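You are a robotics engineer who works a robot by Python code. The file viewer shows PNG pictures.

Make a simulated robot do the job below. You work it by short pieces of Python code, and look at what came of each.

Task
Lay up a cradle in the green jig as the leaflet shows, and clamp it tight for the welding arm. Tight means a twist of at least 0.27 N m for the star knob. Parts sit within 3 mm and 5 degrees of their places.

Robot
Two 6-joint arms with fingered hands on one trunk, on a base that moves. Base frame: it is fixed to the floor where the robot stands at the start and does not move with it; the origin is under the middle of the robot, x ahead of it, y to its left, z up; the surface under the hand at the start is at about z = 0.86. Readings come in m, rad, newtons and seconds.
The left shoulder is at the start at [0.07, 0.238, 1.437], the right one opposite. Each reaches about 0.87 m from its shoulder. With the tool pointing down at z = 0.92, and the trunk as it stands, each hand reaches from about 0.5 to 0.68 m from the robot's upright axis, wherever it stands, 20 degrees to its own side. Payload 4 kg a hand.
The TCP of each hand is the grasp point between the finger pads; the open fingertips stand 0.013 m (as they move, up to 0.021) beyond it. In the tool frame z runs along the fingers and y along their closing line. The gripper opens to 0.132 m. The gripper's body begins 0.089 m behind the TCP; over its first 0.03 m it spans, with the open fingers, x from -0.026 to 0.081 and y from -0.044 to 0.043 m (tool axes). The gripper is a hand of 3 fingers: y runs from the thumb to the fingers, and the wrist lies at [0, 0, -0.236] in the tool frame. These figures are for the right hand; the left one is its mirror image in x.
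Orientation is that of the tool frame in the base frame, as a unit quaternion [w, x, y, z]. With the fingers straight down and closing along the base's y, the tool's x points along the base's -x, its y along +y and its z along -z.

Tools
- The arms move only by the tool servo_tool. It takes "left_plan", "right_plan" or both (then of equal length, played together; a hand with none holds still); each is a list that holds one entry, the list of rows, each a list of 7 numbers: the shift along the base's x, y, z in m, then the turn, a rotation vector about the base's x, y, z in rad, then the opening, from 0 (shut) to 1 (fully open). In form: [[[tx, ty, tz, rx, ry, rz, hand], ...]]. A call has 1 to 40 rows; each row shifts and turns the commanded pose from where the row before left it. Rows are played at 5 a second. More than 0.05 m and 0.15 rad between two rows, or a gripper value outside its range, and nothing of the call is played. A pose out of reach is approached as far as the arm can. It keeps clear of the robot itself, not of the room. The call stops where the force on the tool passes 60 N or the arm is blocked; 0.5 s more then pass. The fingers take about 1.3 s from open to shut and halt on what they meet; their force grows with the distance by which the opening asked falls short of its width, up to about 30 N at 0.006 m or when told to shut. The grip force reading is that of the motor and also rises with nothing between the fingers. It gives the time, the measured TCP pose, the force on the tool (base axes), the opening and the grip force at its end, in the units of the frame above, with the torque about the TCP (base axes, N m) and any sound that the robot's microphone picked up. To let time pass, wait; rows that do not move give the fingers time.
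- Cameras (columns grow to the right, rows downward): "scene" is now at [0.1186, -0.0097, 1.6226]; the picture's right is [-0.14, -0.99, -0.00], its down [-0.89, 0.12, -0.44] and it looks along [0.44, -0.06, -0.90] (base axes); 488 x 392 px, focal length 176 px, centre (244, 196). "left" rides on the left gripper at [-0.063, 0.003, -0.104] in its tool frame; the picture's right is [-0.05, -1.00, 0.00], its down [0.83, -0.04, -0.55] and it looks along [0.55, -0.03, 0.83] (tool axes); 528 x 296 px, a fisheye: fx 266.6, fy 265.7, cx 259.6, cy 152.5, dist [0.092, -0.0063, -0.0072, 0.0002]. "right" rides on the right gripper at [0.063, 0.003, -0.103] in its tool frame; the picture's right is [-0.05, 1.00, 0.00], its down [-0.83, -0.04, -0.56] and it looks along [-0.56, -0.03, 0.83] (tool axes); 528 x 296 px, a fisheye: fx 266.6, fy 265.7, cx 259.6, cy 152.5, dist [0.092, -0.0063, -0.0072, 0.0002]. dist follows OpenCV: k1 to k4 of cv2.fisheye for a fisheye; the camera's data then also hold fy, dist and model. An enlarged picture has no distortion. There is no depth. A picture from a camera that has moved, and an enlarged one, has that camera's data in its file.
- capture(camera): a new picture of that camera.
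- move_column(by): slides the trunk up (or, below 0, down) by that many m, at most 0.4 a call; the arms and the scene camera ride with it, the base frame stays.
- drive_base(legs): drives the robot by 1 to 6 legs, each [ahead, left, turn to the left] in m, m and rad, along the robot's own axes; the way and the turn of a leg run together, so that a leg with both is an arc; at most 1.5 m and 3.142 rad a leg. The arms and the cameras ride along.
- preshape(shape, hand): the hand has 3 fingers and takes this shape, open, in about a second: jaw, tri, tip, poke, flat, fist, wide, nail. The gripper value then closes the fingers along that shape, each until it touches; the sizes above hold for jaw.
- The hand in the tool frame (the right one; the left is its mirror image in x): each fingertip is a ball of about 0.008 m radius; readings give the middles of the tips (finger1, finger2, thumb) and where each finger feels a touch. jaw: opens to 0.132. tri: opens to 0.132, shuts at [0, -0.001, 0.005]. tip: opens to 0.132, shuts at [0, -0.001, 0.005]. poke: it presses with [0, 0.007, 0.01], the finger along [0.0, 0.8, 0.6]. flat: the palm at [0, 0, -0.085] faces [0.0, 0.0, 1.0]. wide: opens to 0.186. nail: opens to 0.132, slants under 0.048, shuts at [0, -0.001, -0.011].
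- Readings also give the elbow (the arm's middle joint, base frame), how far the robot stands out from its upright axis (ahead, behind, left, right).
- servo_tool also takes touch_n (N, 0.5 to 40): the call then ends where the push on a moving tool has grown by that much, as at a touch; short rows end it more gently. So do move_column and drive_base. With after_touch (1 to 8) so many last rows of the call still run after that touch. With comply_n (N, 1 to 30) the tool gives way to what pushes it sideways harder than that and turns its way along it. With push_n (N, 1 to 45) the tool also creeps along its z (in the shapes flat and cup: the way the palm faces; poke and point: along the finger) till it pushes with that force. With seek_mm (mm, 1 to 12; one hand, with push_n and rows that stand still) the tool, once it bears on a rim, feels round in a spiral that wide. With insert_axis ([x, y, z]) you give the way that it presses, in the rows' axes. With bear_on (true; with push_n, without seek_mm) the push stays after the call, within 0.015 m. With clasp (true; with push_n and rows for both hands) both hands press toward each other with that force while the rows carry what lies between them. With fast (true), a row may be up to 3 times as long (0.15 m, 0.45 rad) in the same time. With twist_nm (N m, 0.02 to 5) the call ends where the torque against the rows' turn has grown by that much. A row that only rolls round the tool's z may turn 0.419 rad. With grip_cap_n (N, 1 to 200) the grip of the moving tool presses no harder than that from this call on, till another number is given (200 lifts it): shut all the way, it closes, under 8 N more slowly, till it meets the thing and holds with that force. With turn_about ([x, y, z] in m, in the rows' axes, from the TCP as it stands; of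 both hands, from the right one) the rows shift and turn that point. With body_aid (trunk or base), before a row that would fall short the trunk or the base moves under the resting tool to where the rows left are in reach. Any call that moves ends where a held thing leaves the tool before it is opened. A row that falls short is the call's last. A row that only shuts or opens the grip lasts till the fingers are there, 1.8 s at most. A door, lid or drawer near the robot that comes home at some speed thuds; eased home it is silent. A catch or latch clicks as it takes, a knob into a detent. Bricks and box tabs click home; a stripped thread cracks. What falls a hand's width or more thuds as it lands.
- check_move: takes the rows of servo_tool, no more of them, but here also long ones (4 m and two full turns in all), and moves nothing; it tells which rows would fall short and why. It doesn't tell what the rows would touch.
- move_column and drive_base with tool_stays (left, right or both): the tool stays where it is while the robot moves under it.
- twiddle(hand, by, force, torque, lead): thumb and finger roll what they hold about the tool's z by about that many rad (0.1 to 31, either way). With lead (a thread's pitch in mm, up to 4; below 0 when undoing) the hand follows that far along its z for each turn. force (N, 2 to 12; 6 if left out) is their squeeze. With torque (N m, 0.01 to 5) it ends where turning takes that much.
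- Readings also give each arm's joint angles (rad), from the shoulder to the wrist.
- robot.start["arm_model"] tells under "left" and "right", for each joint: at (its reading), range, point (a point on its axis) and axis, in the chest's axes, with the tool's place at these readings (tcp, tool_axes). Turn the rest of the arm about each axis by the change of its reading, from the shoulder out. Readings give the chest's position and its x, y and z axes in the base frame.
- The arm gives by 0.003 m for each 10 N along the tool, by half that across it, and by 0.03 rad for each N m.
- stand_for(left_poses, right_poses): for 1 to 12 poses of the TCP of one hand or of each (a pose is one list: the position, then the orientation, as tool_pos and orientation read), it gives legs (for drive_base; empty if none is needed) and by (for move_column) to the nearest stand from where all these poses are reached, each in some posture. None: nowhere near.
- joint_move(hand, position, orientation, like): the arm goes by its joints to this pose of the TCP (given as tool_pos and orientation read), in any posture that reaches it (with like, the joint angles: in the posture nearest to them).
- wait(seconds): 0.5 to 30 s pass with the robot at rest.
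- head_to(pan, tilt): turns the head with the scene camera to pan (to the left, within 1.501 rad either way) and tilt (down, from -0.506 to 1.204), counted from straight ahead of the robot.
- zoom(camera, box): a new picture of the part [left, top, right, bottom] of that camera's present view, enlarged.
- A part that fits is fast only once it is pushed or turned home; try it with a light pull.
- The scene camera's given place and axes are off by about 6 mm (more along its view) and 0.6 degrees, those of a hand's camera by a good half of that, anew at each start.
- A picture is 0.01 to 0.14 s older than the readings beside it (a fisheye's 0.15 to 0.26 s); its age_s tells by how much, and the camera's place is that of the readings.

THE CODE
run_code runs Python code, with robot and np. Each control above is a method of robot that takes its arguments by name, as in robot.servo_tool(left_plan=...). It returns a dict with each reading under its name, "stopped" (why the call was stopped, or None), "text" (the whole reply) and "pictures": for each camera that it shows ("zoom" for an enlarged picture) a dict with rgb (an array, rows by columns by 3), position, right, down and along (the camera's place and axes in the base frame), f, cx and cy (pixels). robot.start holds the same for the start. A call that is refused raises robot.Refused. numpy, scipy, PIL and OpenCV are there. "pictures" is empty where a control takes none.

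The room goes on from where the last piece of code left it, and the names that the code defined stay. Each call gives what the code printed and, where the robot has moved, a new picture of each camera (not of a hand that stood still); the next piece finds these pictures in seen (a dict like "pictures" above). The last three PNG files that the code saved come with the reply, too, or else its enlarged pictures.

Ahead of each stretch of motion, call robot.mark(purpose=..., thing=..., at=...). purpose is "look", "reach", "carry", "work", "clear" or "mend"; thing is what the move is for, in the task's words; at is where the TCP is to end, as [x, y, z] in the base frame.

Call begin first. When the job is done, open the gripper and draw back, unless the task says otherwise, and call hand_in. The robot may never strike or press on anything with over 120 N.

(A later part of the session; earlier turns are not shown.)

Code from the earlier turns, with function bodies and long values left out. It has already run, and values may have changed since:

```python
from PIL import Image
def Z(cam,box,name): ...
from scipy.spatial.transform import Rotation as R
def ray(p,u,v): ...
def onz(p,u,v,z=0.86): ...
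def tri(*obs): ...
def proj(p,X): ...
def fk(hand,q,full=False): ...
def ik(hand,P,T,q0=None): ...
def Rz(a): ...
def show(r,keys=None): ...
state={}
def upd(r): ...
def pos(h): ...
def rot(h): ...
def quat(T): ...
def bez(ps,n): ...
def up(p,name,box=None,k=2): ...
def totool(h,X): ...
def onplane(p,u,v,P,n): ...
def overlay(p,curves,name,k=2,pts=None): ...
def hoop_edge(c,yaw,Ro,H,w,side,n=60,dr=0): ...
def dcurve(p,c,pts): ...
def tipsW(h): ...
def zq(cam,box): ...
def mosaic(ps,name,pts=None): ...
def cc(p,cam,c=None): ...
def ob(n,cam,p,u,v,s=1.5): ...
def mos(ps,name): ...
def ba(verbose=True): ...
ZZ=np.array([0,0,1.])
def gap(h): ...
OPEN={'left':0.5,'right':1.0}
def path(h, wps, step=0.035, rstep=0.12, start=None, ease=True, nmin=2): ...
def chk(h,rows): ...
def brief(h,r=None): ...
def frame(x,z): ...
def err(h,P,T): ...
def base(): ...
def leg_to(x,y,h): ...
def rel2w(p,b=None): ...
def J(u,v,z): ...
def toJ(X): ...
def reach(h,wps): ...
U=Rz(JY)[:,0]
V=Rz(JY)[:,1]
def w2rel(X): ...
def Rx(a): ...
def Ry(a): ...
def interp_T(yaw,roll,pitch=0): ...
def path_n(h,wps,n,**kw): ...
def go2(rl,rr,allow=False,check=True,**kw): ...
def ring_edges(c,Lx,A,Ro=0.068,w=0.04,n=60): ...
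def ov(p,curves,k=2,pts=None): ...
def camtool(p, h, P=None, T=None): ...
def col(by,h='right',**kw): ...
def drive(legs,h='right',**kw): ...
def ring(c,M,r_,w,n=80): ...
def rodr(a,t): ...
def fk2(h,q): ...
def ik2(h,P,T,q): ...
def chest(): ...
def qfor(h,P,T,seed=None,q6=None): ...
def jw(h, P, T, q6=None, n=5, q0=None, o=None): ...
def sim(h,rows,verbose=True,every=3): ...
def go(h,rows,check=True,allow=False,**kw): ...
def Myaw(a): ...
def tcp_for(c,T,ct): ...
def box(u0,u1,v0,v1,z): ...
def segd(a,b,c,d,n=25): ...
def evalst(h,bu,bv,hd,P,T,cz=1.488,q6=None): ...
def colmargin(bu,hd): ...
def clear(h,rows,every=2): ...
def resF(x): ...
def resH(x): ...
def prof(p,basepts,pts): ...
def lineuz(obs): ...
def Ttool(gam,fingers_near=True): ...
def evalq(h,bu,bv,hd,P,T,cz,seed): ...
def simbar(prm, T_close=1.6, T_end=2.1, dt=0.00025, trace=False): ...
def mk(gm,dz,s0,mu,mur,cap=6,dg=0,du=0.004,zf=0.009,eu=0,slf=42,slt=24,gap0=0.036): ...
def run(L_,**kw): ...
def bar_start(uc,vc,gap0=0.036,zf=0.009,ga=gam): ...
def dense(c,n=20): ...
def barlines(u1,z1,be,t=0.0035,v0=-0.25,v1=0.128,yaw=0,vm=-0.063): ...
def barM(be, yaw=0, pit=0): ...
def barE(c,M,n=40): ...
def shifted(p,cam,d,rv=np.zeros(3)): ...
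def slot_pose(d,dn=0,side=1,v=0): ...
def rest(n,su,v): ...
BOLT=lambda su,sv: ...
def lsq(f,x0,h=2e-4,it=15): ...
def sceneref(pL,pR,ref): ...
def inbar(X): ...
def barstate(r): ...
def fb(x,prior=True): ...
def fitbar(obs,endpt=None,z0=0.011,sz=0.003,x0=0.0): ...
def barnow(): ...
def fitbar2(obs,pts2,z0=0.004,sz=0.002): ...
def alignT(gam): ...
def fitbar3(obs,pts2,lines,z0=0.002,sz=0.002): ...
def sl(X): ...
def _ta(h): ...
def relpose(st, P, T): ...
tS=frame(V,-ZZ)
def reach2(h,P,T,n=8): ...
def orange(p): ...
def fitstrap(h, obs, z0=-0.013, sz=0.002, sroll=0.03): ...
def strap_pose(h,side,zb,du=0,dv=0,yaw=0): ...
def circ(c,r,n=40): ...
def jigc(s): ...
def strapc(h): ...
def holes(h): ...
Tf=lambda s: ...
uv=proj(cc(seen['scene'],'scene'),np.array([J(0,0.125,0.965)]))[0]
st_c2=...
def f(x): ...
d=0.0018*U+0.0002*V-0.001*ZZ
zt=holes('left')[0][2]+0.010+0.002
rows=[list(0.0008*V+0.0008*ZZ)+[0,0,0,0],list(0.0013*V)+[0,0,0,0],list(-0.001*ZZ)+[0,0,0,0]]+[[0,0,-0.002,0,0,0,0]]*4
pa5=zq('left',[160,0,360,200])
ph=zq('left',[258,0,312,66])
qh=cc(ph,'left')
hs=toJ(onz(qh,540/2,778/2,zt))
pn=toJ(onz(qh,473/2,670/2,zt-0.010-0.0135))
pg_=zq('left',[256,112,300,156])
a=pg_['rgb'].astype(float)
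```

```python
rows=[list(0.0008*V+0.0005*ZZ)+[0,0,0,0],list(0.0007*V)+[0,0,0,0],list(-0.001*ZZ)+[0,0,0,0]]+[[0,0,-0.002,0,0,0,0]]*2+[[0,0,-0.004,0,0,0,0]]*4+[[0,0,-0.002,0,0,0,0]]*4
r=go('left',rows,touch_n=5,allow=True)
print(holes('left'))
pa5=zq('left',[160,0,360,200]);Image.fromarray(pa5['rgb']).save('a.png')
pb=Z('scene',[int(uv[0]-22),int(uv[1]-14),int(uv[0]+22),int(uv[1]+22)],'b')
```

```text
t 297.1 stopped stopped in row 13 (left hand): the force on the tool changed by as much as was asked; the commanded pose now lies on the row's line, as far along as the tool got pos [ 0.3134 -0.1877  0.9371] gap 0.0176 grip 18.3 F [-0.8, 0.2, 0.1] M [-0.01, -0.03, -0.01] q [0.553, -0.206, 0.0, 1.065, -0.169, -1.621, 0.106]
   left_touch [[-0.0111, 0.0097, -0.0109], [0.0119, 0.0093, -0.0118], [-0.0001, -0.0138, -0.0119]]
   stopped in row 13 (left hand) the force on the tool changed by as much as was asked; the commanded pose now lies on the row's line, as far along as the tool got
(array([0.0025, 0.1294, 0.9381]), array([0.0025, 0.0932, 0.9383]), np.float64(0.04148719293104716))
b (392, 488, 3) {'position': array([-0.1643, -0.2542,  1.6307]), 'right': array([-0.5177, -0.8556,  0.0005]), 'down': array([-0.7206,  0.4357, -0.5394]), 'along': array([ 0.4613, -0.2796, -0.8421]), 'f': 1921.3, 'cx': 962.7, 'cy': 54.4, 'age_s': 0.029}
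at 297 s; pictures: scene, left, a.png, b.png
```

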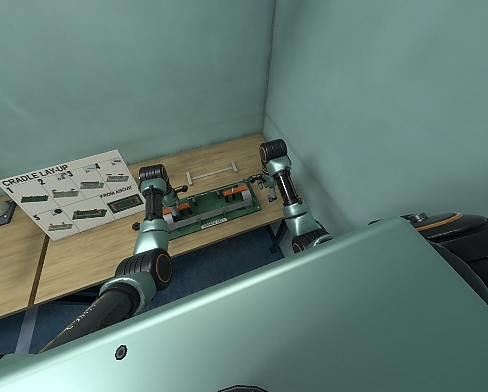

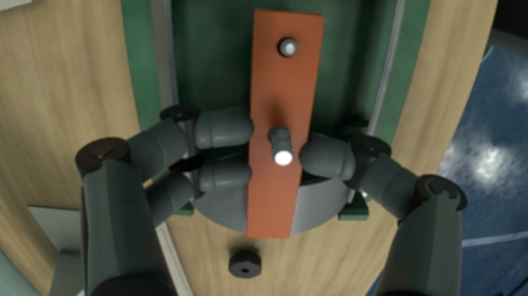

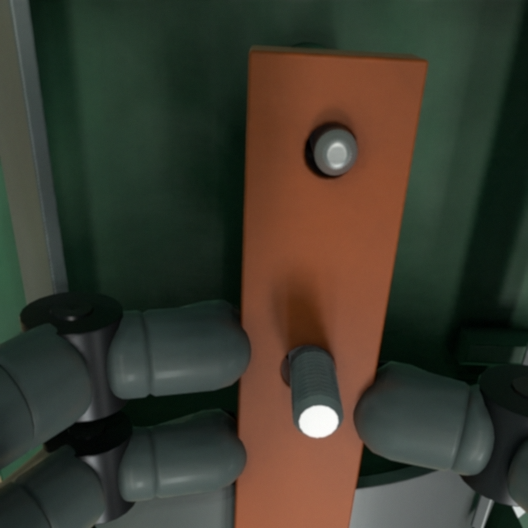

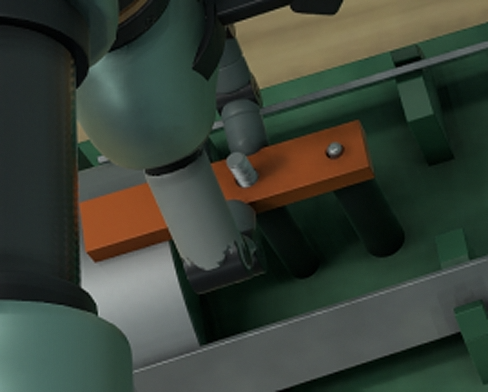

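```python
STUDL=toJ(pos('left')+rot('left')@st_c2);print(STUDL)
K1=J(0.015,0.339,0.884)
P0,T0=pos('left'),rot('left')
robot.mark(purpose='reach',thing='star knob',at=[float(K1[0]),float(K1[1]),0.882])
rows=[[0,0,0,0,0,0,0.28]]*2+path('left',[(P0+0.035*ZZ,T0,0.28),(J(0.004,0.20,0.982),tS,0.34),(J(0.011,0.30,0.968),tS,0.36),(J(0.013,0.339,0.945),tS,0.36)],step=0.03,start=(P0,T0,0.28))
sim('left',rows)
r=go('left',rows,grip_cap_n=200)
r=upd(robot.preshape(shape='tip',hand='left'));OPEN['left']=1.0;brief('left',r);print(np.array(state['left_fingertips']))
pa=Z('left',[220,35,320,135],'a')
pb=Z('scene',[160,175,270,250],'b')
```

```text
[0.0021 0.1282 0.9502]
2 J [0.0026 0.1366 0.9546] [ 0.56 -0.21  1.1  -0.17 -1.67  0.1 ] 0.0 elbow [-0.313  0.176  1.188] wrist [0.002 0.139 1.191]
5 J [0.0039 0.1963 0.982 ] [ 0.56 -0.1   1.21 -0.08 -1.78  0.04] 0.0 elbow [-0.311  0.212  1.183] wrist [0.004 0.196 1.218]
8 J [0.0095 0.2784 0.973 ] [ 0.57  0.08  1.16  0.07 -1.74 -0.03] 0.0 elbow [-0.306  0.268  1.186] wrist [0.009 0.278 1.209]
11 J [0.013 0.339 0.945] [ 0.6   0.19  1.01  0.16 -1.62 -0.1 ] 0.0 elbow [-0.302  0.304  1.195] wrist [0.013 0.339 1.181]
t 300.9 stopped None pos [0.361  0.0105 0.9446] gap 0.0447 grip 0.0 F [-0.7, 0.3, 0.5] M [-0.01, 0.01, -0.01] q [0.586, 0.194, 0.0, 1.044, 0.155, -1.641, -0.091]
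t 301.9 stopped None pos [0.3607 0.0103 0.9448] gap 0.1284 grip 0.0 F [-0.8, -0.4, -1.2] M [0.02, 0.01, 0.0] q [0.586, 0.194, 0.0, 1.045, 0.155, -1.641, -0.091]
[[-0.0123  0.0731  0.0059]
 [ 0.0122  0.0714  0.0052]
 [-0.0006 -0.0737  0.0049]]
a (528, 528, 3) {'position': array([ 0.3521, -0.0544,  1.0498]), 'right': array([-0.9905,  0.1372,  0.0049]), 'down': array([0.1164, 0.8205, 0.5598]), 'along': array([ 0.0728,  0.5551, -0.8286]), 'f': 1304.3, 'cx': 208.7, 'cy': 613.7, 'age_s': 0.204}
b (392, 488, 3) {'position': array([-0.1636, -0.2533,  1.6307]), 'right': array([-0.5177, -0.8556,  0.0011]), 'down': array([-0.7208,  0.4354, -0.5393]), 'along': array([ 0.461 , -0.28  , -0.8421]), 'f': 782.8, 'cx': 372.7, 'cy': 122.8, 'age_s': 0.035}
at 302 s; pictures: scene, left, a.png, b.png
```

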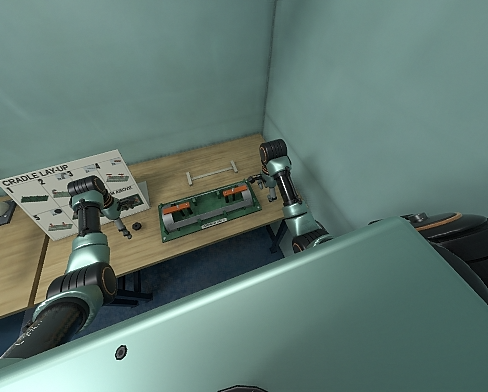

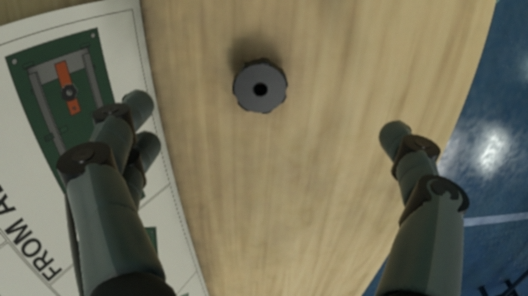

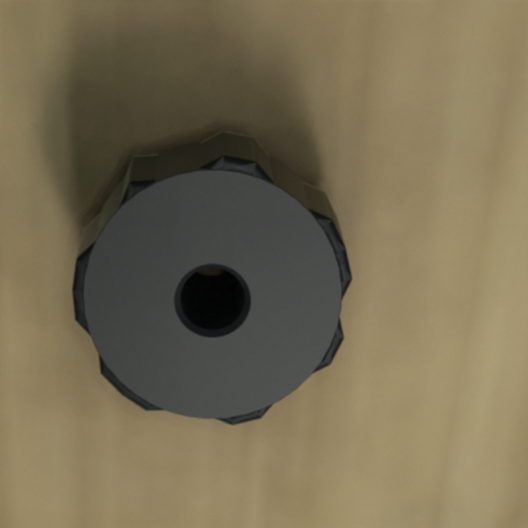

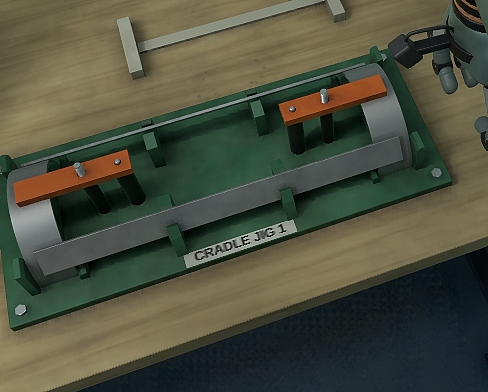

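```python
pk=Z('scene',[124,215,150,237],'b')
qa=cc(pa,'left')
for z_ in (0.880,0.884,0.888):
    c_=onz(qa,213,300,z_);print(z_,toJ(c_),np.linalg.norm(onz(qa,85,297,z_)-onz(qa,341,297,z_)),np.linalg.norm(onz(qa,174,300,z_)-onz(qa,251,300,z_)),proj(cc(pk,'scene'),c_))
```

```text
b (392, 488, 3) {'position': array([-0.1636, -0.2533,  1.6307]), 'right': array([-0.5177, -0.8556,  0.0011]), 'down': array([-0.7208,  0.4354, -0.5393]), 'along': array([ 0.461 , -0.28  , -0.8421]), 'f': 2823.2, 'cx': 1956.0, 'cy': -284.0, 'age_s': 0.035}
0.88 [0.0167 0.3405 0.88  ] 0.0354872961903354 0.010688197431486563 [[231.9672 198.1643]]
0.884 [0.0168 0.339  0.884 ] 0.03467281024642458 0.01044288748938786 [[230.2565 190.5863]]
0.888 [0.0169 0.3375 0.888 ] 0.033858324302513766 0.010197577547289212 [[228.5329 182.9513]]
at 302 s; pictures: b.png
```

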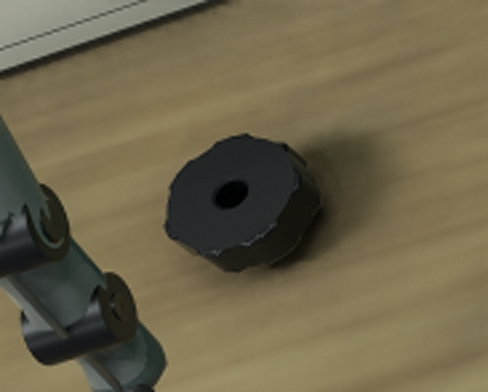

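```python
K1=J(0.0166,0.3394,0.883)
Pg=K1+0.0015*U-0.002*ZZ
rows=path('left',[(Pg+0.03*ZZ,tS,0.52),(Pg,tS,0.40)],step=0.016)
r=go('left',rows)
print(toJ(pos('left')),np.array(state['left_fingertips']))
pa=Z('left',[180,60,350,200],'a')
```

```text
t 303.6 stopped None pos [0.3671 0.0087 0.8827] gap 0.0558 grip 1.2 F [0.0, 0.6, -0.1] M [0.02, 0.0, 0.03] q [0.665, 0.169, 0.0, 0.714, 0.134, -1.382, -0.124]
[0.0183 0.3396 0.8827] [[-0.0117  0.0348  0.0047]
 [ 0.0118  0.0351  0.005 ]
 [ 0.     -0.038   0.005 ]]
a (528, 528, 3) {'position': array([ 0.3579, -0.0553,  0.9846]), 'right': array([-0.9906,  0.1373, -0.0021]), 'down': array([0.1127, 0.8222, 0.5579]), 'along': array([ 0.0783,  0.5524, -0.8299]), 'f': 782.5, 'cx': 246.2, 'cy': 335.8, 'age_s': 0.206}
at 304 s; pictures: scene, left, a.png
```

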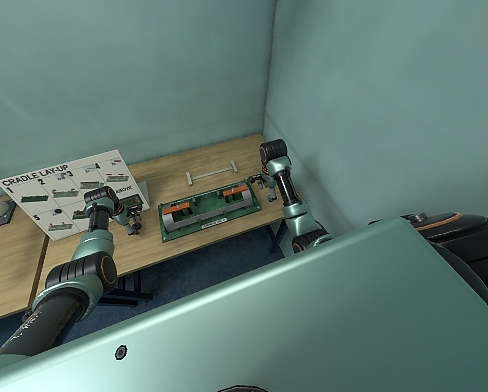

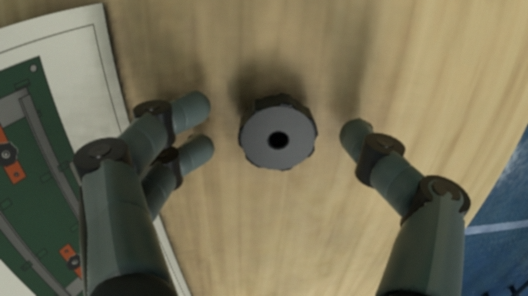

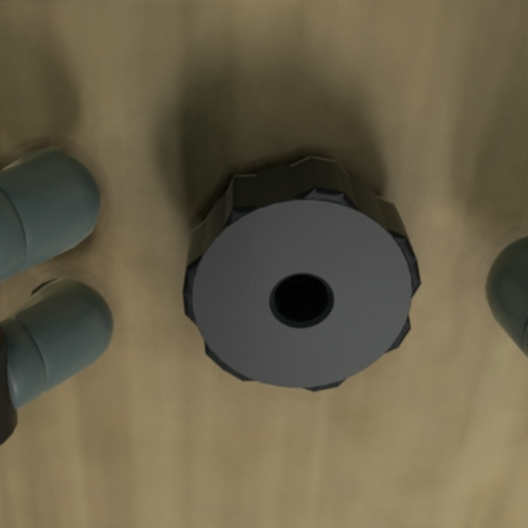

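```python
qa=cc(pa,'left');print('knob in tool',totool('left',onz(qa,302,300,0.883)))
rows=[[0,0,-0.001,0,0,0,0.33],[0,0,-0.001,0,0,0,0.25],[0,0,0,0,0,0,0],[0,0,0,0,0,0,0],[0,0,0,0,0,0,0]]
r=go('left',rows,grip_cap_n=9)
print(toJ(pos('left')),np.array(state['left_fingertips']))
robot.mark(purpose='carry',thing='star knob',at=[float(a) for a in J(0,0.1275,0.985)])
r=go('left',[[0,0,0.005,0,0,0,0],[0,0,0.01,0,0,0,0],[0,0,0.005,0,0,0,0]])
print(toJ(pos('left')),np.array(state['left_fingertips']))
pa=Z('left',[205,70,345,200],'a')
pk=Z('scene',[118,205,150,237],'b')
```

```text
knob in tool [-0.0001 -0.003  -0.0003]
t 305.4 stopped None pos [0.3675 0.0095 0.8788] gap 0.0316 grip 8.7 F [-0.4, 0.0, -0.2] M [0.01, 0.02, -0.03] q [0.674, 0.169, 0.0, 0.689, 0.133, -1.367, -0.126]
   left_mean force [0.05, -0.17, -0.07]
   left_touch [[-0.008, 0.0179, 0.0044], [0.0101, 0.0169, 0.0048], [0.0007, -0.0182, 0.0036]]
   right_mean force [-0.1, -0.05, -0.19]
[0.0185 0.3405 0.8788] [[-0.0121  0.0233  0.0046]
 [ 0.012   0.0227  0.005 ]
 [ 0.     -0.0257  0.0034]]
t 306.2 stopped None pos [0.3688 0.0087 0.8979] gap 0.0316 grip 8.9 F [-0.4, -0.7, -0.8] M [-0.03, 0.02, 0.0] q [0.641, 0.175, 0.0, 0.808, 0.14, -1.454, -0.115]
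   left_touch [[-0.0079, 0.0178, 0.005], [0.01, 0.0167, 0.0052], [0.0001, -0.0174, 0.0043]]
[0.02   0.34   0.8979] [[-0.0121  0.0233  0.0046]
 [ 0.012   0.0227  0.005 ]
 [ 0.     -0.0257  0.0034]]
a (528, 528, 3) {'position': array([ 0.3582, -0.0544,  1.0018]), 'right': array([-0.9907,  0.1365, -0.0014]), 'down': array([0.1126, 0.8234, 0.5562]), 'along': array([ 0.0771,  0.5509, -0.8311]), 'f': 962.8, 'cx': 203.7, 'cy': 331.8, 'age_s': 0.203}
b (392, 488, 3) {'position': array([-0.1638, -0.2533,  1.6307]), 'right': array([-0.5177, -0.8556,  0.0011]), 'down': array([-0.7207,  0.4354, -0.5394]), 'along': array([ 0.461 , -0.2801, -0.842 ]), 'f': 2161.5, 'cx': 1591.5, 'cy': -110.2, 'age_s': 0.034}
at 306 s; pictures: scene, left, a.png, b.png
```

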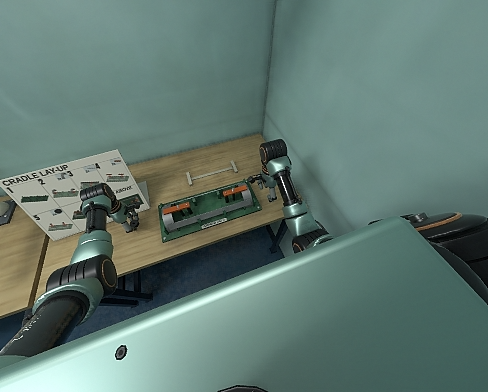

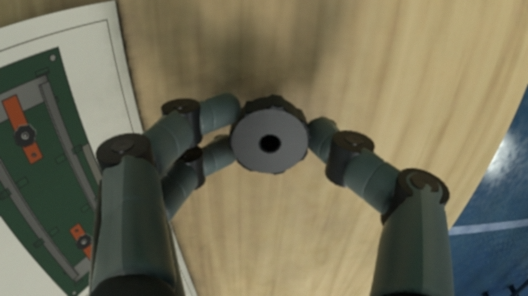

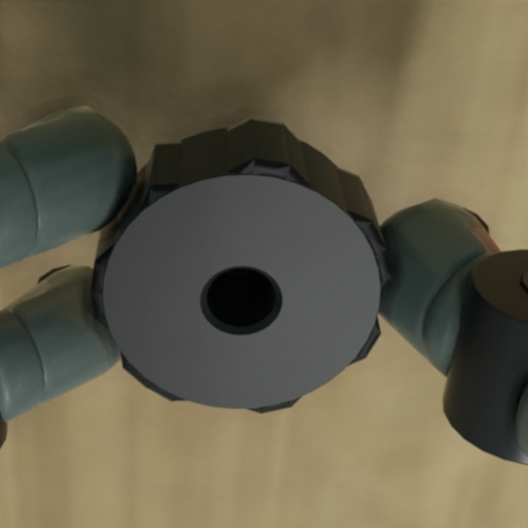

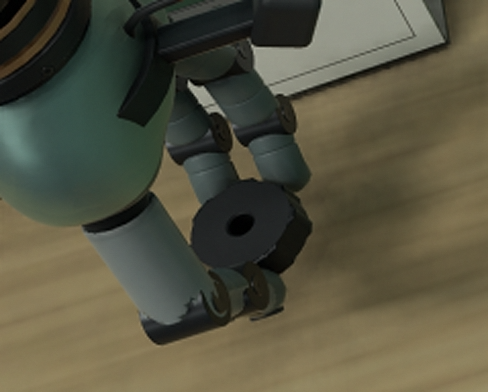

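```python
def fitknob(h,p,rim,cen,z0=-0.004,R_=0.01725):
    P,T=pos(h),rot(h);q=cc(p,h);t=np.linspace(0,2*np.pi,120)
    def mk(x): return P+T@x[:3],T@R.from_rotvec([x[3],x[4],0]).as_matrix()
    def f(x):
        c,M=mk(x);cv=c+R_*(np.outer(np.cos(t),M[:,0])+np.outer(np.sin(t),M[:,1]))
        return np.r_[dcurve(q,cv,rim),proj(q,c)[0]-cen,(x[2]-z0)/0.003,x[3:5]/0.05]
    x,res=lsq(f,[0,-0.002,z0,0,0]);print('knob top tool',x[:3],'tilt',np.degrees(x[3:]).round(1),res.round(1))
    c,M=mk(x);return x[:3],T.T@M[:,2]
rimK=[(103,292),(381,290),(240,175),(245,409),(146,207),(338,207),(144,375),(342,372)]
kc,ka=fitknob('left',pa,rimK,(241,300.5))
kb=kc+0.022*np.array([0,0,1.])
Pq=J(0.0016,0.1282,0.973)-tS@kb;print(toJ(Pq))
P0=pos('left')
rows=path('left',[(J(0.018,0.32,0.955),tS,0),(J(0.012,0.25,0.998),tS,0),(J(0.006,0.17,1.002),tS,0),(Pq,tS,0)],step=0.028)
sim('left',rows)
r=go('left',rows)
print(toJ(pos('left')+rot('left')@kb))
pa=zq('left',[190,0,350,200]);overlay(cc(pa,'left'),jigc(1)[:2]+[dense(np.array([J(a,b,0.9505) for a,b in [(0.012,0.194),(0.012,0.0792),(-0.012,0.0792),(-0.012,0.194)]]))],'a')
pb=Z('scene',[int(uv[0]-22),int(uv[1]-22),int(uv[0]+22),int(uv[1]+14)],'b')
```

```text
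knob top tool [-0.0001 -0.0005 -0.0065] tilt [ 1.5 -0.9] [ 0.   0.4 -0.5  0.4  0.2 -0.1 -0.  -0.2  0.1  0.6 -0.8  0.5 -0.3]
[0.0021 0.1283 0.9885]
2 J [0.0177 0.3168 0.9593] [ 0.61  0.15  1.05  0.12 -1.67 -0.07] 0.0 elbow [-0.298  0.292  1.195] wrist [0.018 0.317 1.196]
5 J [0.0117 0.2462 0.9984] [ 0.58  0.01  1.23  0.01 -1.81  0.  ] 0.0 elbow [-0.302  0.247  1.188] wrist [0.012 0.246 1.235]
8 J [0.0057 0.1662 1.0018] [ 0.58 -0.17  1.23 -0.15 -1.82  0.06] 0.0 elbow [-0.307  0.191  1.19 ] wrist [0.006 0.166 1.238]
10 J [0.0021 0.1283 0.9885] [ 0.57 -0.25  1.18 -0.21 -1.76  0.1 ] 0.0 elbow [-0.311  0.166  1.193] wrist [0.002 0.128 1.225]
t 308.9 stopped None pos [ 0.3099 -0.1959  0.9905] gap 0.0316 grip 8.8 F [0.2, 0.4, 0.1] M [0.03, -0.03, -0.01] q [0.562, -0.248, 0.0, 1.213, -0.208, -1.782, 0.094]
   left_touch [[-0.0082, 0.0177, 0.005], [0.0103, 0.0171, 0.0055], [-0.0005, -0.0179, 0.0046]]
[0.0001 0.1277 0.975 ]
b (392, 488, 3) {'position': array([-0.1638, -0.2545,  1.6307]), 'right': array([-0.5176, -0.8556,  0.0005]), 'down': array([-0.7208,  0.4357, -0.5391]), 'along': array([ 0.461 , -0.2794, -0.8422]), 'f': 1921.3, 'cx': 962.7, 'cy': 141.6, 'age_s': 0.021}
at 309 s; pictures: scene, left, a.png, b.png
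```

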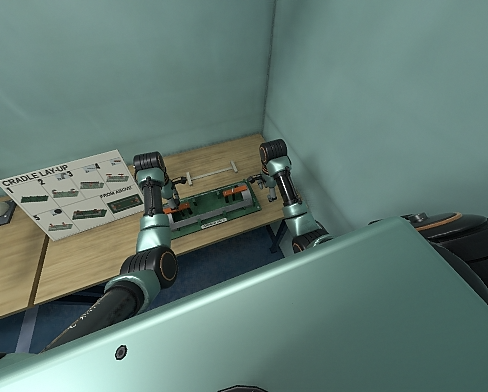

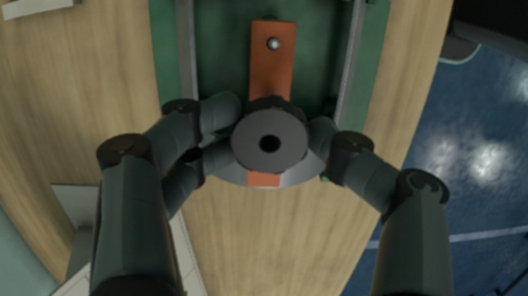

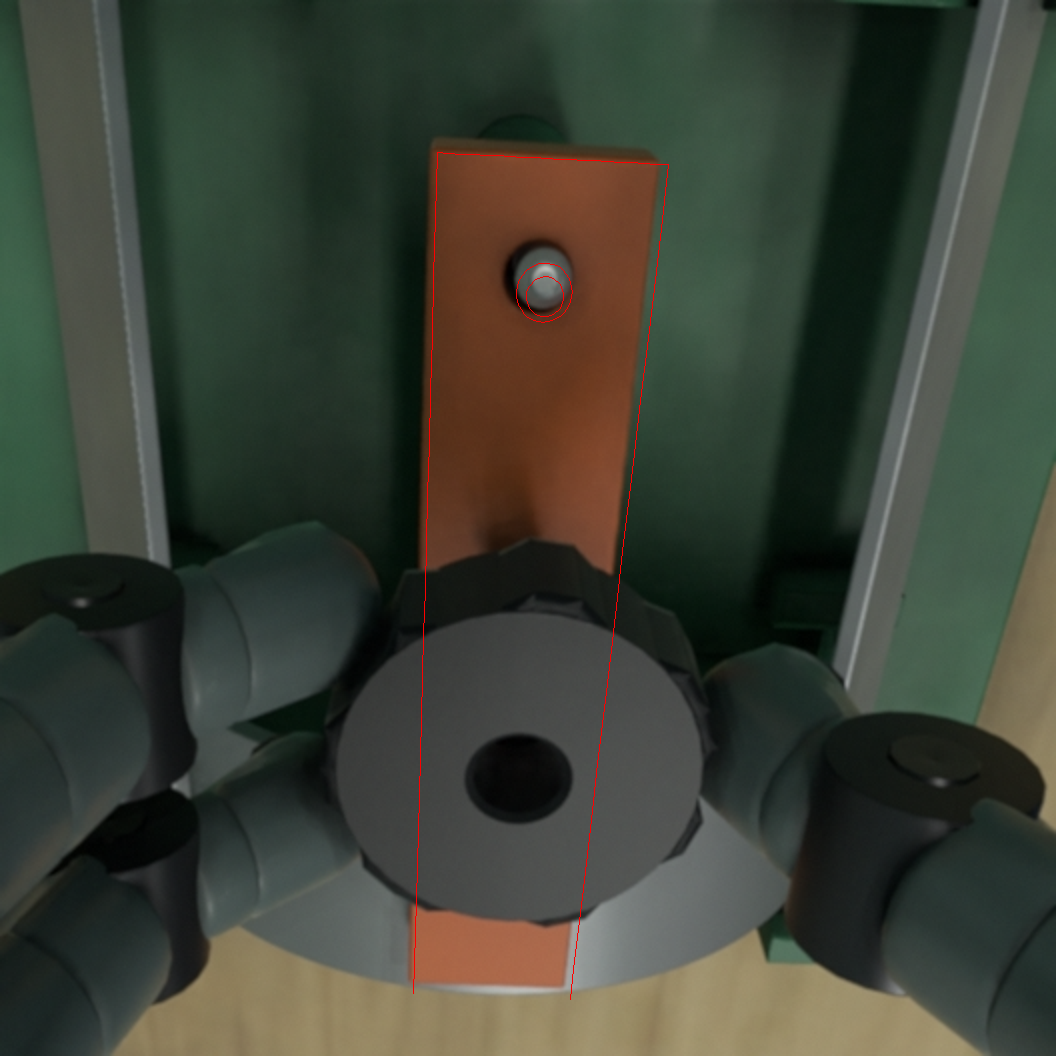

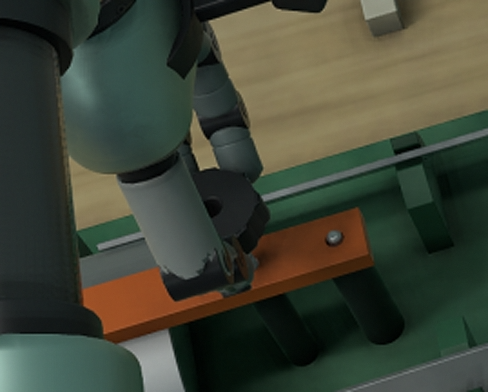

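```python
qa=cc(pa,'left')
pn=toJ(onz(qa,545/2,281/2,0.954))
rim=np.array([(336,765),(701,762),(518,612),(524,921),(392,655),(645,655),(390,876),(648,872)])/2
kc2,ka2=fitknob('left',pa,rim,np.array((519,778))/2)
kw=toJ(pos('left')+rot('left')@kc2);print('pin',pn,'knob top',kw,'offset to stud',pn+[0,0.036,0]-kw)
print('pin scene',toJ(onz(cc(pb,'scene'),334,236,0.954)),'axis',(rot('left')@np.array([0,0,1.]))@U,(rot('left')@np.array([0,0,1.]))@V)
```

```text
knob top tool [-0.0008  0.0011 -0.0046] tilt [ 0.7 -0.4] [ 0.2  0.3 -0.2  0.4  0.4 -0.4 -0.1 -0.5 -0.7  0.2 -0.2  0.2 -0.1]
pin [0.0002 0.0904 0.954 ] knob top [0.0018 0.1271 0.9951] offset to stud [-0.0016 -0.0007 -0.0411]
pin scene [0.0005 0.0919 0.954 ] axis -0.0038221061045315657 -0.004624207909878828
at 309 s; pictures: none, as the robot has not moved
```

```python
d=-0.0014*U-0.0005*V-0.003*ZZ
rows=[list(d/2)+[0,0,0,0]]*2+[[0,0,-0.002,0,0,0,0]]*10
r=go('left',rows,touch_n=3,allow=True)
print(toJ(pos('left')),np.array(state['left_fingertips']))
pa=zq('left',[190,0,350,200]);Image.fromarray(pa['rgb']).resize((1056,1056),Image.BICUBIC).save('a.png')
pb=Z('scene',[int(uv[0]-16),int(uv[1]-14),int(uv[0]+16),int(uv[1]+12)],'b')
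```

```text
t 311.7 stopped stopped in row 12 (left hand): the force on the tool changed by as much as was asked; the commanded pose now lies on the row's line, as far along as the tool got pos [ 0.309  -0.1954  0.9734] gap 0.0316 grip 9.1 F [0.7, -0.1, 1.3] M [0.0, 0.0, 0.01] q [0.552, -0.243, 0.0, 1.178, -0.202, -1.735, 0.099]
   left_touch [[-0.0075, 0.0177, 0.0051], [0.0103, 0.0171, 0.0053], [-0.0003, -0.0176, 0.0042]]
   stopped in row 12 (left hand) the force on the tool changed by as much as was asked; the commanded pose now lies on the row's line, as far along as the tool got
[-0.0003  0.1283  0.9734] [[-0.0123  0.0222  0.0046]
 [ 0.012   0.0227  0.005 ]
 [ 0.     -0.0257  0.0034]]
b (392, 488, 3) {'position': array([-0.1641, -0.2544,  1.6307]), 'right': array([-0.5177, -0.8556,  0.0004]), 'down': array([-0.7206,  0.4357, -0.5393]), 'along': array([ 0.4612, -0.2795, -0.8421]), 'f': 2660.3, 'cx': 1239.1, 'cy': 75.4, 'age_s': 0.041}
at 312 s; pictures: scene, left, a.png, b.png
```

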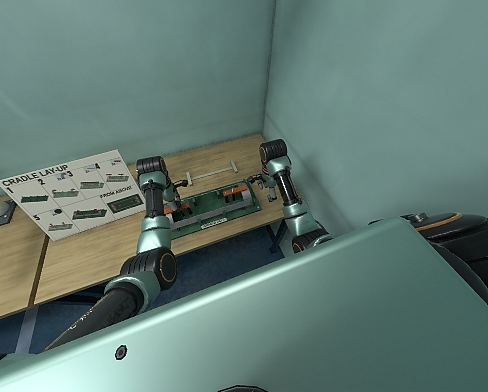

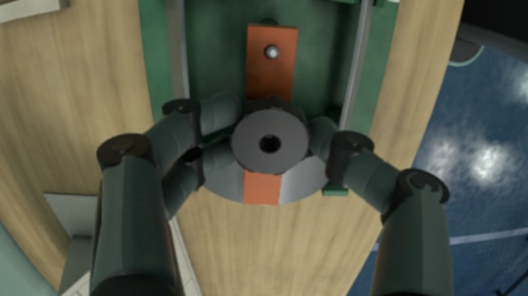

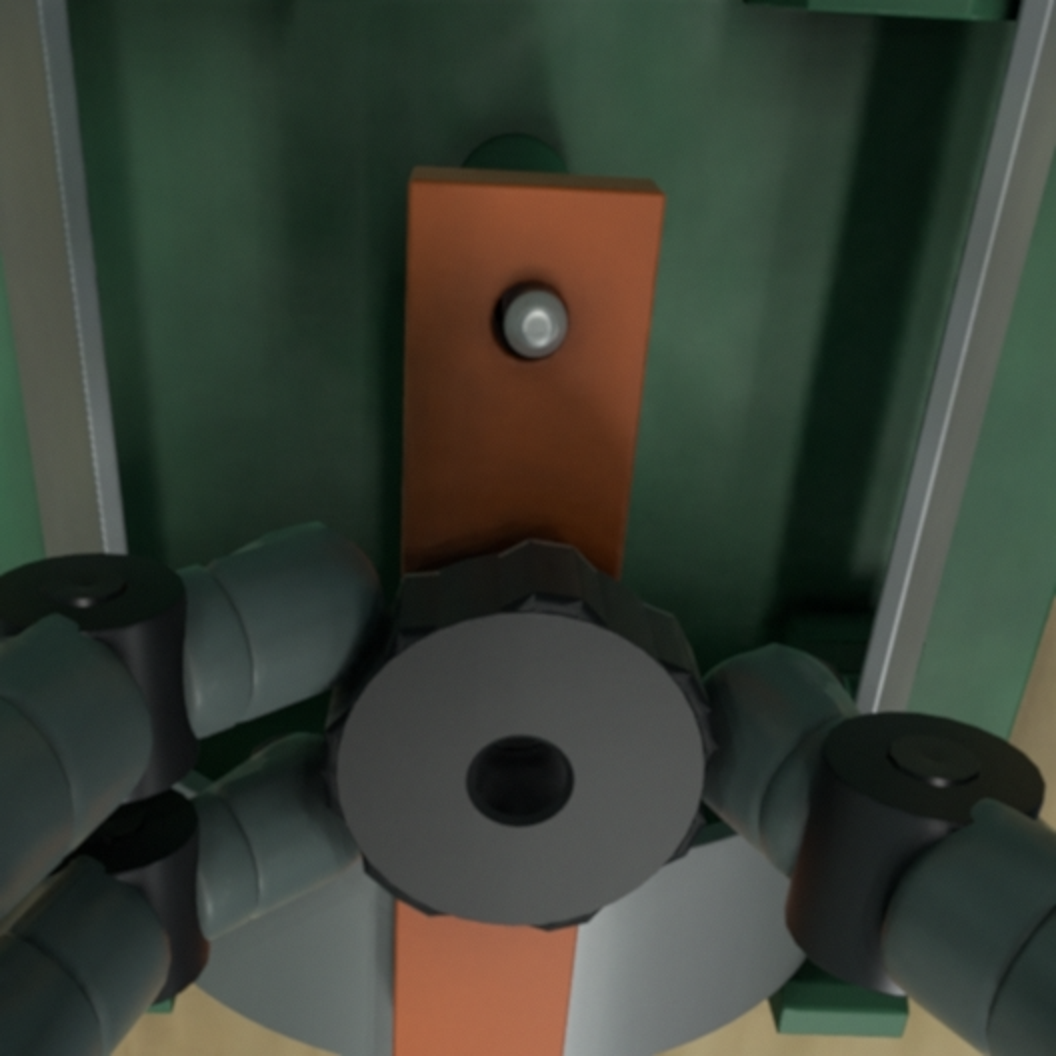

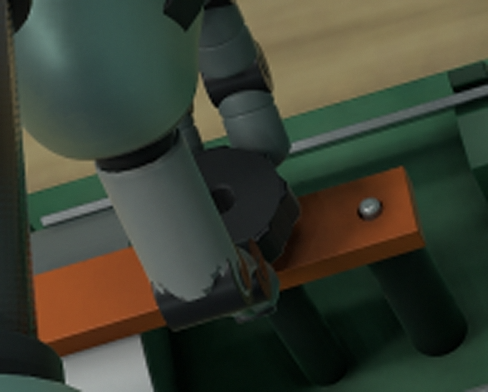

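```python
robot.mark(purpose='work',thing='star knob',at=[float(a) for a in pos('left')-0.005*ZZ])
r=go('left',[[0,0,-0.0005,0,0,0,0.235]],grip_cap_n=200)
r=upd(robot.twiddle(hand='left',by=31,force=6,torque=0.35,lead=1.25))
print(r['text'][:1500]);brief('left',r)
print(toJ(pos('left')))
pa=zq('left',[190,0,350,200]);Image.fromarray(pa['rgb']).resize((1056,1056),Image.BICUBIC).save('a.png')
pb=Z('scene',[int(uv[0]-16),int(uv[1]-14),int(uv[0]+16),int(uv[1]+12)],'b')
```

```text
t 312.3 stopped None pos [ 0.3087 -0.1955  0.9738] gap 0.0324 grip 0.1 F [1.3, 0.6, 1.0] M [0.01, -0.01, 0.0] q [0.548, -0.244, 0.0, 1.183, -0.206, -1.738, 0.099]
   left_touch [[-0.0069, 0.0177, 0.0054], [0.0086, 0.018, 0.0051], [0.0001, -0.0182, 0.0044]]
t: 377.0
left_tool_pos: [0.3091, -0.1957, 0.9684]
left_orientation: [0.003, 0.941, 0.338, -0.002]
left_force: [0.5, 0.7, 0.5]
left_mean force: [-0.03, 0.11, 0.14]
left_ft_torque: [0.03, 0.03, 0.0]
left_finger_gap: 0.0419
left_grip_force: 0.2
left_shape: tip
left_fingertips: [[-0.0121, 0.0287, 0.0051], [0.0119, 0.0285, 0.005], [-0.0006, -0.0308, 0.0041]]
left_joint angles: [0.552, -0.237, 0.0, 1.162, -0.197, -1.719, -0.59]
left_elbow: [0.0076, -0.095, 1.1905]
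right_tool_pos: [0.1458, -0.5491, 0.9998]
right_orientation: [0.0, 0.772, 0.636, -0.003]
right_force: [0.4, -0.9, 0.4]
right_mean force: [0.04, 0.04, -0.02]
right_ft_torque: [-0.02, 0.03, 0.02]
right_finger_gap: 0.0372
right_grip_force: 0.1
right_shape: nail
right_fingertips: [[0.0123, 0.0262, -0.011], [-0.0123, 0.0261, -0.0107], [0.0003, -0.0275, -0.0112]]
right_joint angles: [0.262, 0.052, 0.0, 1.733, 0.049, -1.993, 0.003]
right_elbow: [-0.1526, -0.4889, 1.1353]
trunk travel left (down, up): [-0.883, 0.057]
robot x, y, heading: [-0.2787, -0.2003, -0.196]
stands out: [0.64, 0.271, 0.303, 0.303]
chest position: [-0.2764, -0.2073, 1.4363]
chest axes: [[0.981, -0.194, -0.0028], [0.194, 0.981, 0.0004], [0.0026, -0.0009, 1.0]]
head pan, tilt: [-0.349, 0.998]
fingers rolled: 13.247
strokes: 9
t 377.0 stopped None pos [ 0.3091 -0.1957  0.9684] gap 0.0419 grip 0.2 F [0.5, 0.7, 0.5] M [0.03, 0.03, 0.0] q [0.552, -0.237, 0.0, 1.162, -0.197, -1.719, -0.59]
   left_mean force [-0.03, 0.11, 0.14]
   right_mean force [0.04, 0.04, -0.02]
   fingers rolled 13.247
   strokes 9
[-0.0002  0.128   0.9684]
b (392, 488, 3) {'position': array([-0.1639, -0.2543,  1.6307]), 'right': array([-0.5177, -0.8556,  0.0005]), 'down': array([-0.7207,  0.4357, -0.5392]), 'along': array([ 0.4611, -0.2795, -0.8422]), 'f': 2660.3, 'cx': 1239.1, 'cy': 75.4, 'age_s': 0.025}
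at 377 s; pictures: scene, left, a.png, b.png
```

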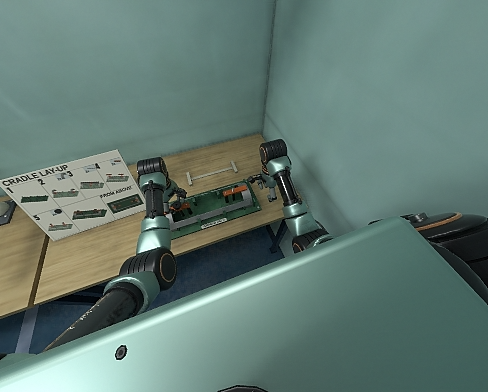

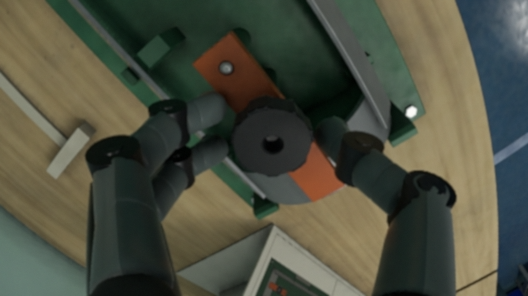

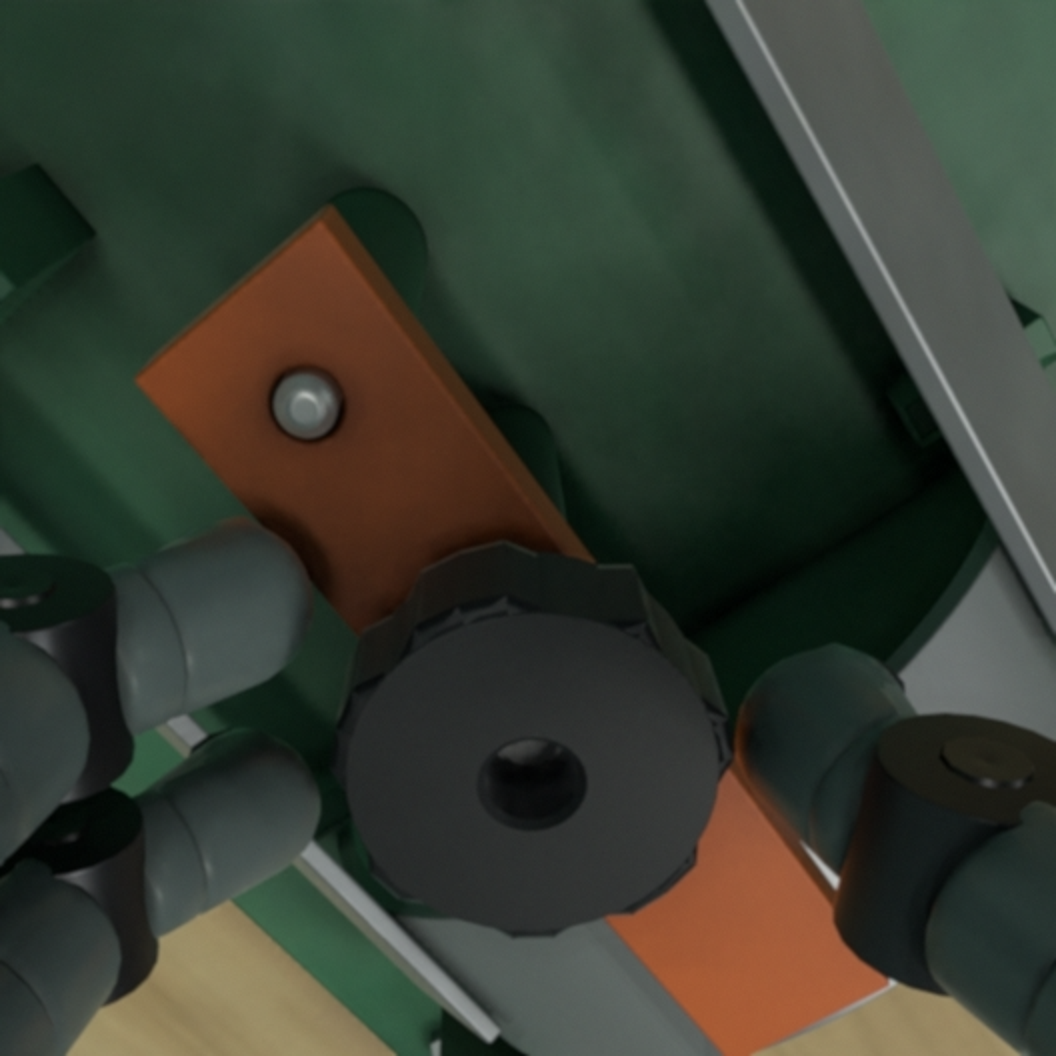

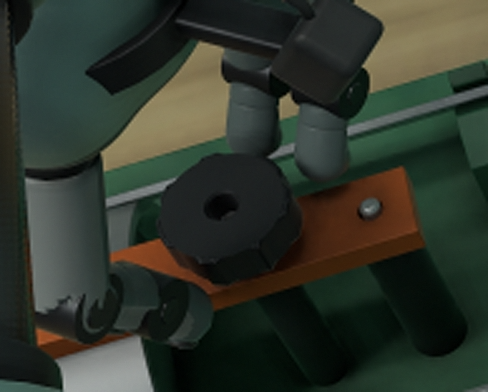

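```python
print({k:v for k,v in r.items() if k not in robot.start and k not in('pictures','text')});print(r['text'][-400:])
OPEN['left']=0.0419/0.132
qb=cc(pb,'scene');qa=cc(pa,'left')
# heights along the stud axis from the scene view, relative to the pin top
off=toJ(onz(qb,370,206,0.954))-np.array([0,0.0917,0.954]);print(off)
for z_ in (0.970,0.9725,0.975,0.978): print(z_,proj(qb,J(off[0],0.1277+off[1],z_))[0].round(1))
print('seen (220,205)')
X,e=tri((qb,220,205),(qa,532/2,783/2));print(toJ(X),e)
X,e=tri((qb,370,206),(qa,306/2,405/2));print(toJ(X),e)
pz=Z('right',[0,0,528,296],'a')
```

```text
{'left_mean force': [-0.03, 0.11, 0.14], 'right_mean force': [0.04, 0.04, -0.02], 'fingers rolled': 13.247, 'strokes': 9}
, 1.733, 0.049, -1.993, 0.003]
right_elbow: [-0.1526, -0.4889, 1.1353]
trunk travel left (down, up): [-0.883, 0.057]
robot x, y, heading: [-0.2787, -0.2003, -0.196]
stands out: [0.64, 0.271, 0.303, 0.303]
chest position: [-0.2764, -0.2073, 1.4363]
chest axes: [[0.981, -0.194, -0.0028], [0.194, 0.981, 0.0004], [0.0026, -0.0009, 1.0]]
head pan, tilt: [-0.349, 0.998]
fingers rolled: 13.247
strokes: 9
[ 0.0004 -0.0001  0.    ]
0.97 [229.8 215.8]
0.9725 [227.  211.5]
0.975 [224.1 207.1]
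0.978 [220.7 201.8]
seen (220,205)
[-0.0001  0.1281  0.9773] [3.752262052143689e-05, 3.752262052151422e-05]
[0.0001 0.0921 0.9545] [0.000579430737310463, 0.0005794307373104659]
a (528, 528, 3) {'position': array([ 0.1621, -0.4879,  1.1039]), 'right': array([ 0.9705, -0.241 , -0.0021]), 'down': array([-0.1987, -0.8047,  0.5595]), 'along': array([-0.1365, -0.5426, -0.8288]), 'f': 172.9, 'cx': 255.4, 'cy': 269.7, 'age_s': 0.222}
at 377 s; pictures: a.png
```

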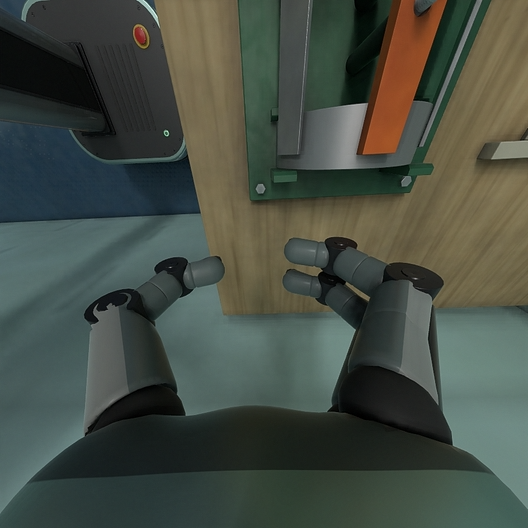

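```python
rim=np.array([(346,768),(718,768),(528,614),(536,930),(403,658),(660,658),(401,883),(664,881)])/2
kc3,_=fitknob('left',pa,rim,np.array((532,783))/2,z0=-0.007)
def roll(h,ang,o,step=0.4):
    z=rot(h)[:,2];n=int(np.ceil(abs(ang)/step))+1
    w=np.ones(n);w[0]=w[-1]=0.5 if n>2 else 1;w=w/w.sum()*ang
    return [[0,0,0]+[float(a) for a in z*x]+[o] for x in w]
T0=rot('left');off=T0@np.array([kc3[0]+0.0004,kc3[1]-0.0003,0]);print(off)
q6=state['left_joint angles'][6]
rows=[list(off*0.8+0.0035*ZZ)+[0,0,0,0.30],[0,0,0,0,0,0,0.0],[0,0,0,0,0,0,0.0]]
r=go('left',rows,grip_cap_n=6)
rows=roll('left',q6+2.8,0);print(len(rows))
r=go('left',rows,twist_nm=0.15,allow=True)
print(toJ(pos('left')))
pb=Z('scene',[int(uv[0]-16),int(uv[1]-14),int(uv[0]+16),int(uv[1]+12)],'b')
```

```text
knob top tool [ 0.0008  0.     -0.0079] tilt [1.9 0.2] [ 0.3  0.2 -0.1  0.5  0.2 -0.5 -0.2 -0.2 -0.6  0.5 -0.3  0.7  0.1]
[ 0.0007  0.001  -0.    ]
t 378.4 stopped None pos [ 0.3095 -0.1939  0.9728] gap 0.0316 grip 5.8 F [-1.0, -0.6, 0.3] M [-0.01, 0.0, 0.0] q [0.55, -0.237, 0.0, 1.178, -0.197, -1.733, -0.593]
   left_mean force [-0.32, 0.0, -0.13]
   left_touch [[-0.01, 0.0169, 0.0053], [0.0077, 0.0181, 0.0049], [-0.0005, -0.0179, 0.0041]]
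   right_mean force [0.03, 0.02, -0.07]
7
t 380.2 stopped None pos [ 0.31   -0.1947  0.972 ] gap 0.0317 grip 6.4 F [0.9, -1.9, 0.4] M [0.01, -0.02, 0.0] q [0.557, -0.234, 0.0, 1.168, -0.188, -1.737, -2.803]
   left_touch [[-0.0096, 0.0162, 0.0056], [0.0094, 0.0176, 0.0052], [0.0002, -0.019, 0.0042]]
[0.0005 0.1291 0.972 ]
b (392, 488, 3) {'position': array([-0.1632, -0.2552,  1.6306]), 'right': array([-0.5178, -0.8555,  0.0003]), 'down': array([-0.7209,  0.4361, -0.5386]), 'along': array([ 0.4607, -0.2791, -0.8425]), 'f': 2660.3, 'cx': 1239.1, 'cy': 75.4, 'age_s': 0.029}
at 380 s; pictures: scene, left, b.png
```

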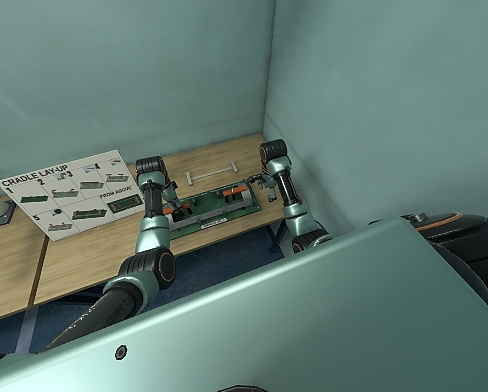

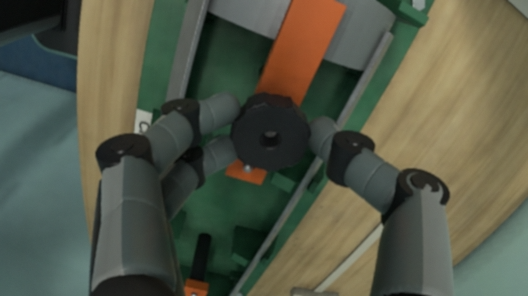

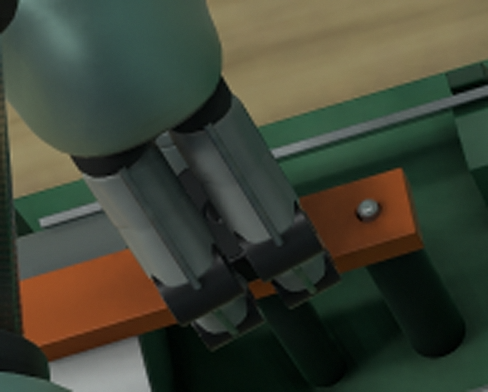

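```python
def stroke(h,cap=6,tw=0.15,dz=0.0005,amt=5.6,qs=2.8,step=0.4):
    # tightening turns the tool about its +z; which way the last joint runs depends on the hand
    q6=state[h+'_joint angles'][6];sg=-1 if h=='left' else 1
    back=abs(-sg*qs-q6)
    rows=[[0,0,0,0,0,0,0.37]]+roll(h,-back,0.37)+[[0,0,-dz,0,0,0,0.0],[0,0,0,0,0,0,0.0]]
    go(h,rows,grip_cap_n=cap)
    return go(h,roll(h,amt,0,step),twist_nm=tw,allow=True)
r=stroke('left')
print(toJ(pos('left')))
pa=Z('left',[190,0,350,200],'a')
```

```text
t 386.5 stopped None pos [ 0.3095 -0.1942  0.9723] gap 0.0321 grip 3.6 F [0.7, -1.4, -0.2] M [0.02, -0.01, -0.01] q [0.552, -0.234, 0.0, 1.176, -0.185, -1.735, 2.803]
   left_touch [[-0.0071, 0.0168, 0.0044], [0.0086, 0.0167, 0.0047], [-0.0007, -0.0193, 0.0037]]
t 390.3 stopped None pos [ 0.3095 -0.1942  0.9719] gap 0.0302 grip 3.8 F [1.9, -1.5, 0.2] M [0.03, -0.02, 0.01] q [0.553, -0.232, 0.0, 1.173, -0.18, -1.737, -2.798]
   left_touch [[-0.0081, 0.0169, 0.0053], [0.0094, 0.0163, 0.0039], [-0.001, -0.0193, 0.0043]]
[-0.0001  0.1295  0.9719]
a (528, 528, 3) {'position': array([ 0.3027, -0.1315,  1.0746]), 'right': array([ 0.9943,  0.1063, -0.0105]), 'down': array([ 0.0935, -0.8182,  0.5673]), 'along': array([ 0.0517, -0.565 , -0.8235]), 'f': 635.7, 'cx': 234.6, 'cy': 409.9, 'age_s': 0.21}
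at 390 s; pictures: scene, a.png
```

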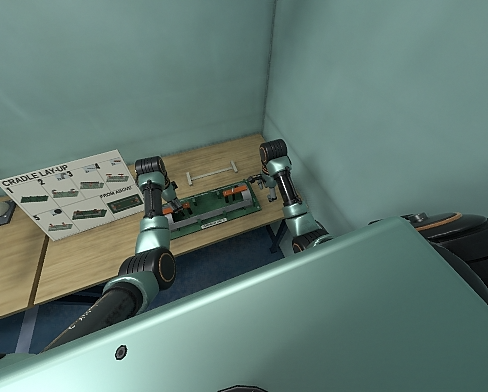

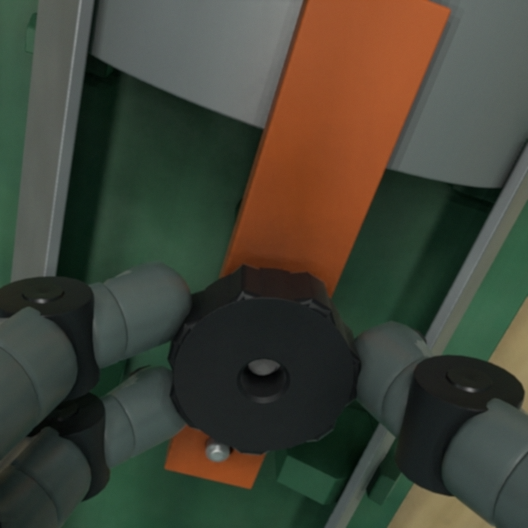

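```python
r=stroke('left',dz=0.0005)
print(toJ(pos('left')))
pa=Z('left',[190,0,350,200],'a')
```

```text
t 396.2 stopped None pos [ 0.3102 -0.1948  0.9735] gap 0.0302 grip 3.7 F [-0.3, -0.2, -1.2] M [0.0, -0.01, 0.01] q [0.555, -0.23, 0.0, 1.173, -0.178, -1.737, 2.798]
   left_touch [[-0.009, 0.0149, 0.0046], [0.0083, 0.0169, 0.0065], [0.0008, -0.019, 0.0036]]
t 399.5 stopped stopped in row 13 (left hand): the torque grew by the amount asked; the commanded pose is now the measured one pos [ 0.3101 -0.1952  0.9709] gap 0.0303 grip 6.1 F [1.0, -2.0, -0.2] M [-0.01, -0.03, 0.0] q [0.555, -0.23, 0.0, 1.168, -0.178, -1.731, -1.84]
   left_touch [[-0.0092, 0.0152, 0.0052], [0.008, 0.0161, 0.0051], [-0.0001, -0.0178, 0.0035]]
   stopped in row 13 (left hand) the torque grew by the amount asked; the commanded pose is now the measured one
[0.0007 0.1287 0.9709]
a (528, 528, 3) {'position': array([ 0.2555, -0.164 ,  1.0743]), 'right': array([ 0.4857,  0.8739, -0.0199]), 'down': array([ 0.7306, -0.3933,  0.5583]), 'along': array([ 0.4801, -0.2857, -0.8294]), 'f': 635.7, 'cx': 234.6, 'cy': 409.9, 'age_s': 0.215}
at 399 s; pictures: scene, left, a.png
```

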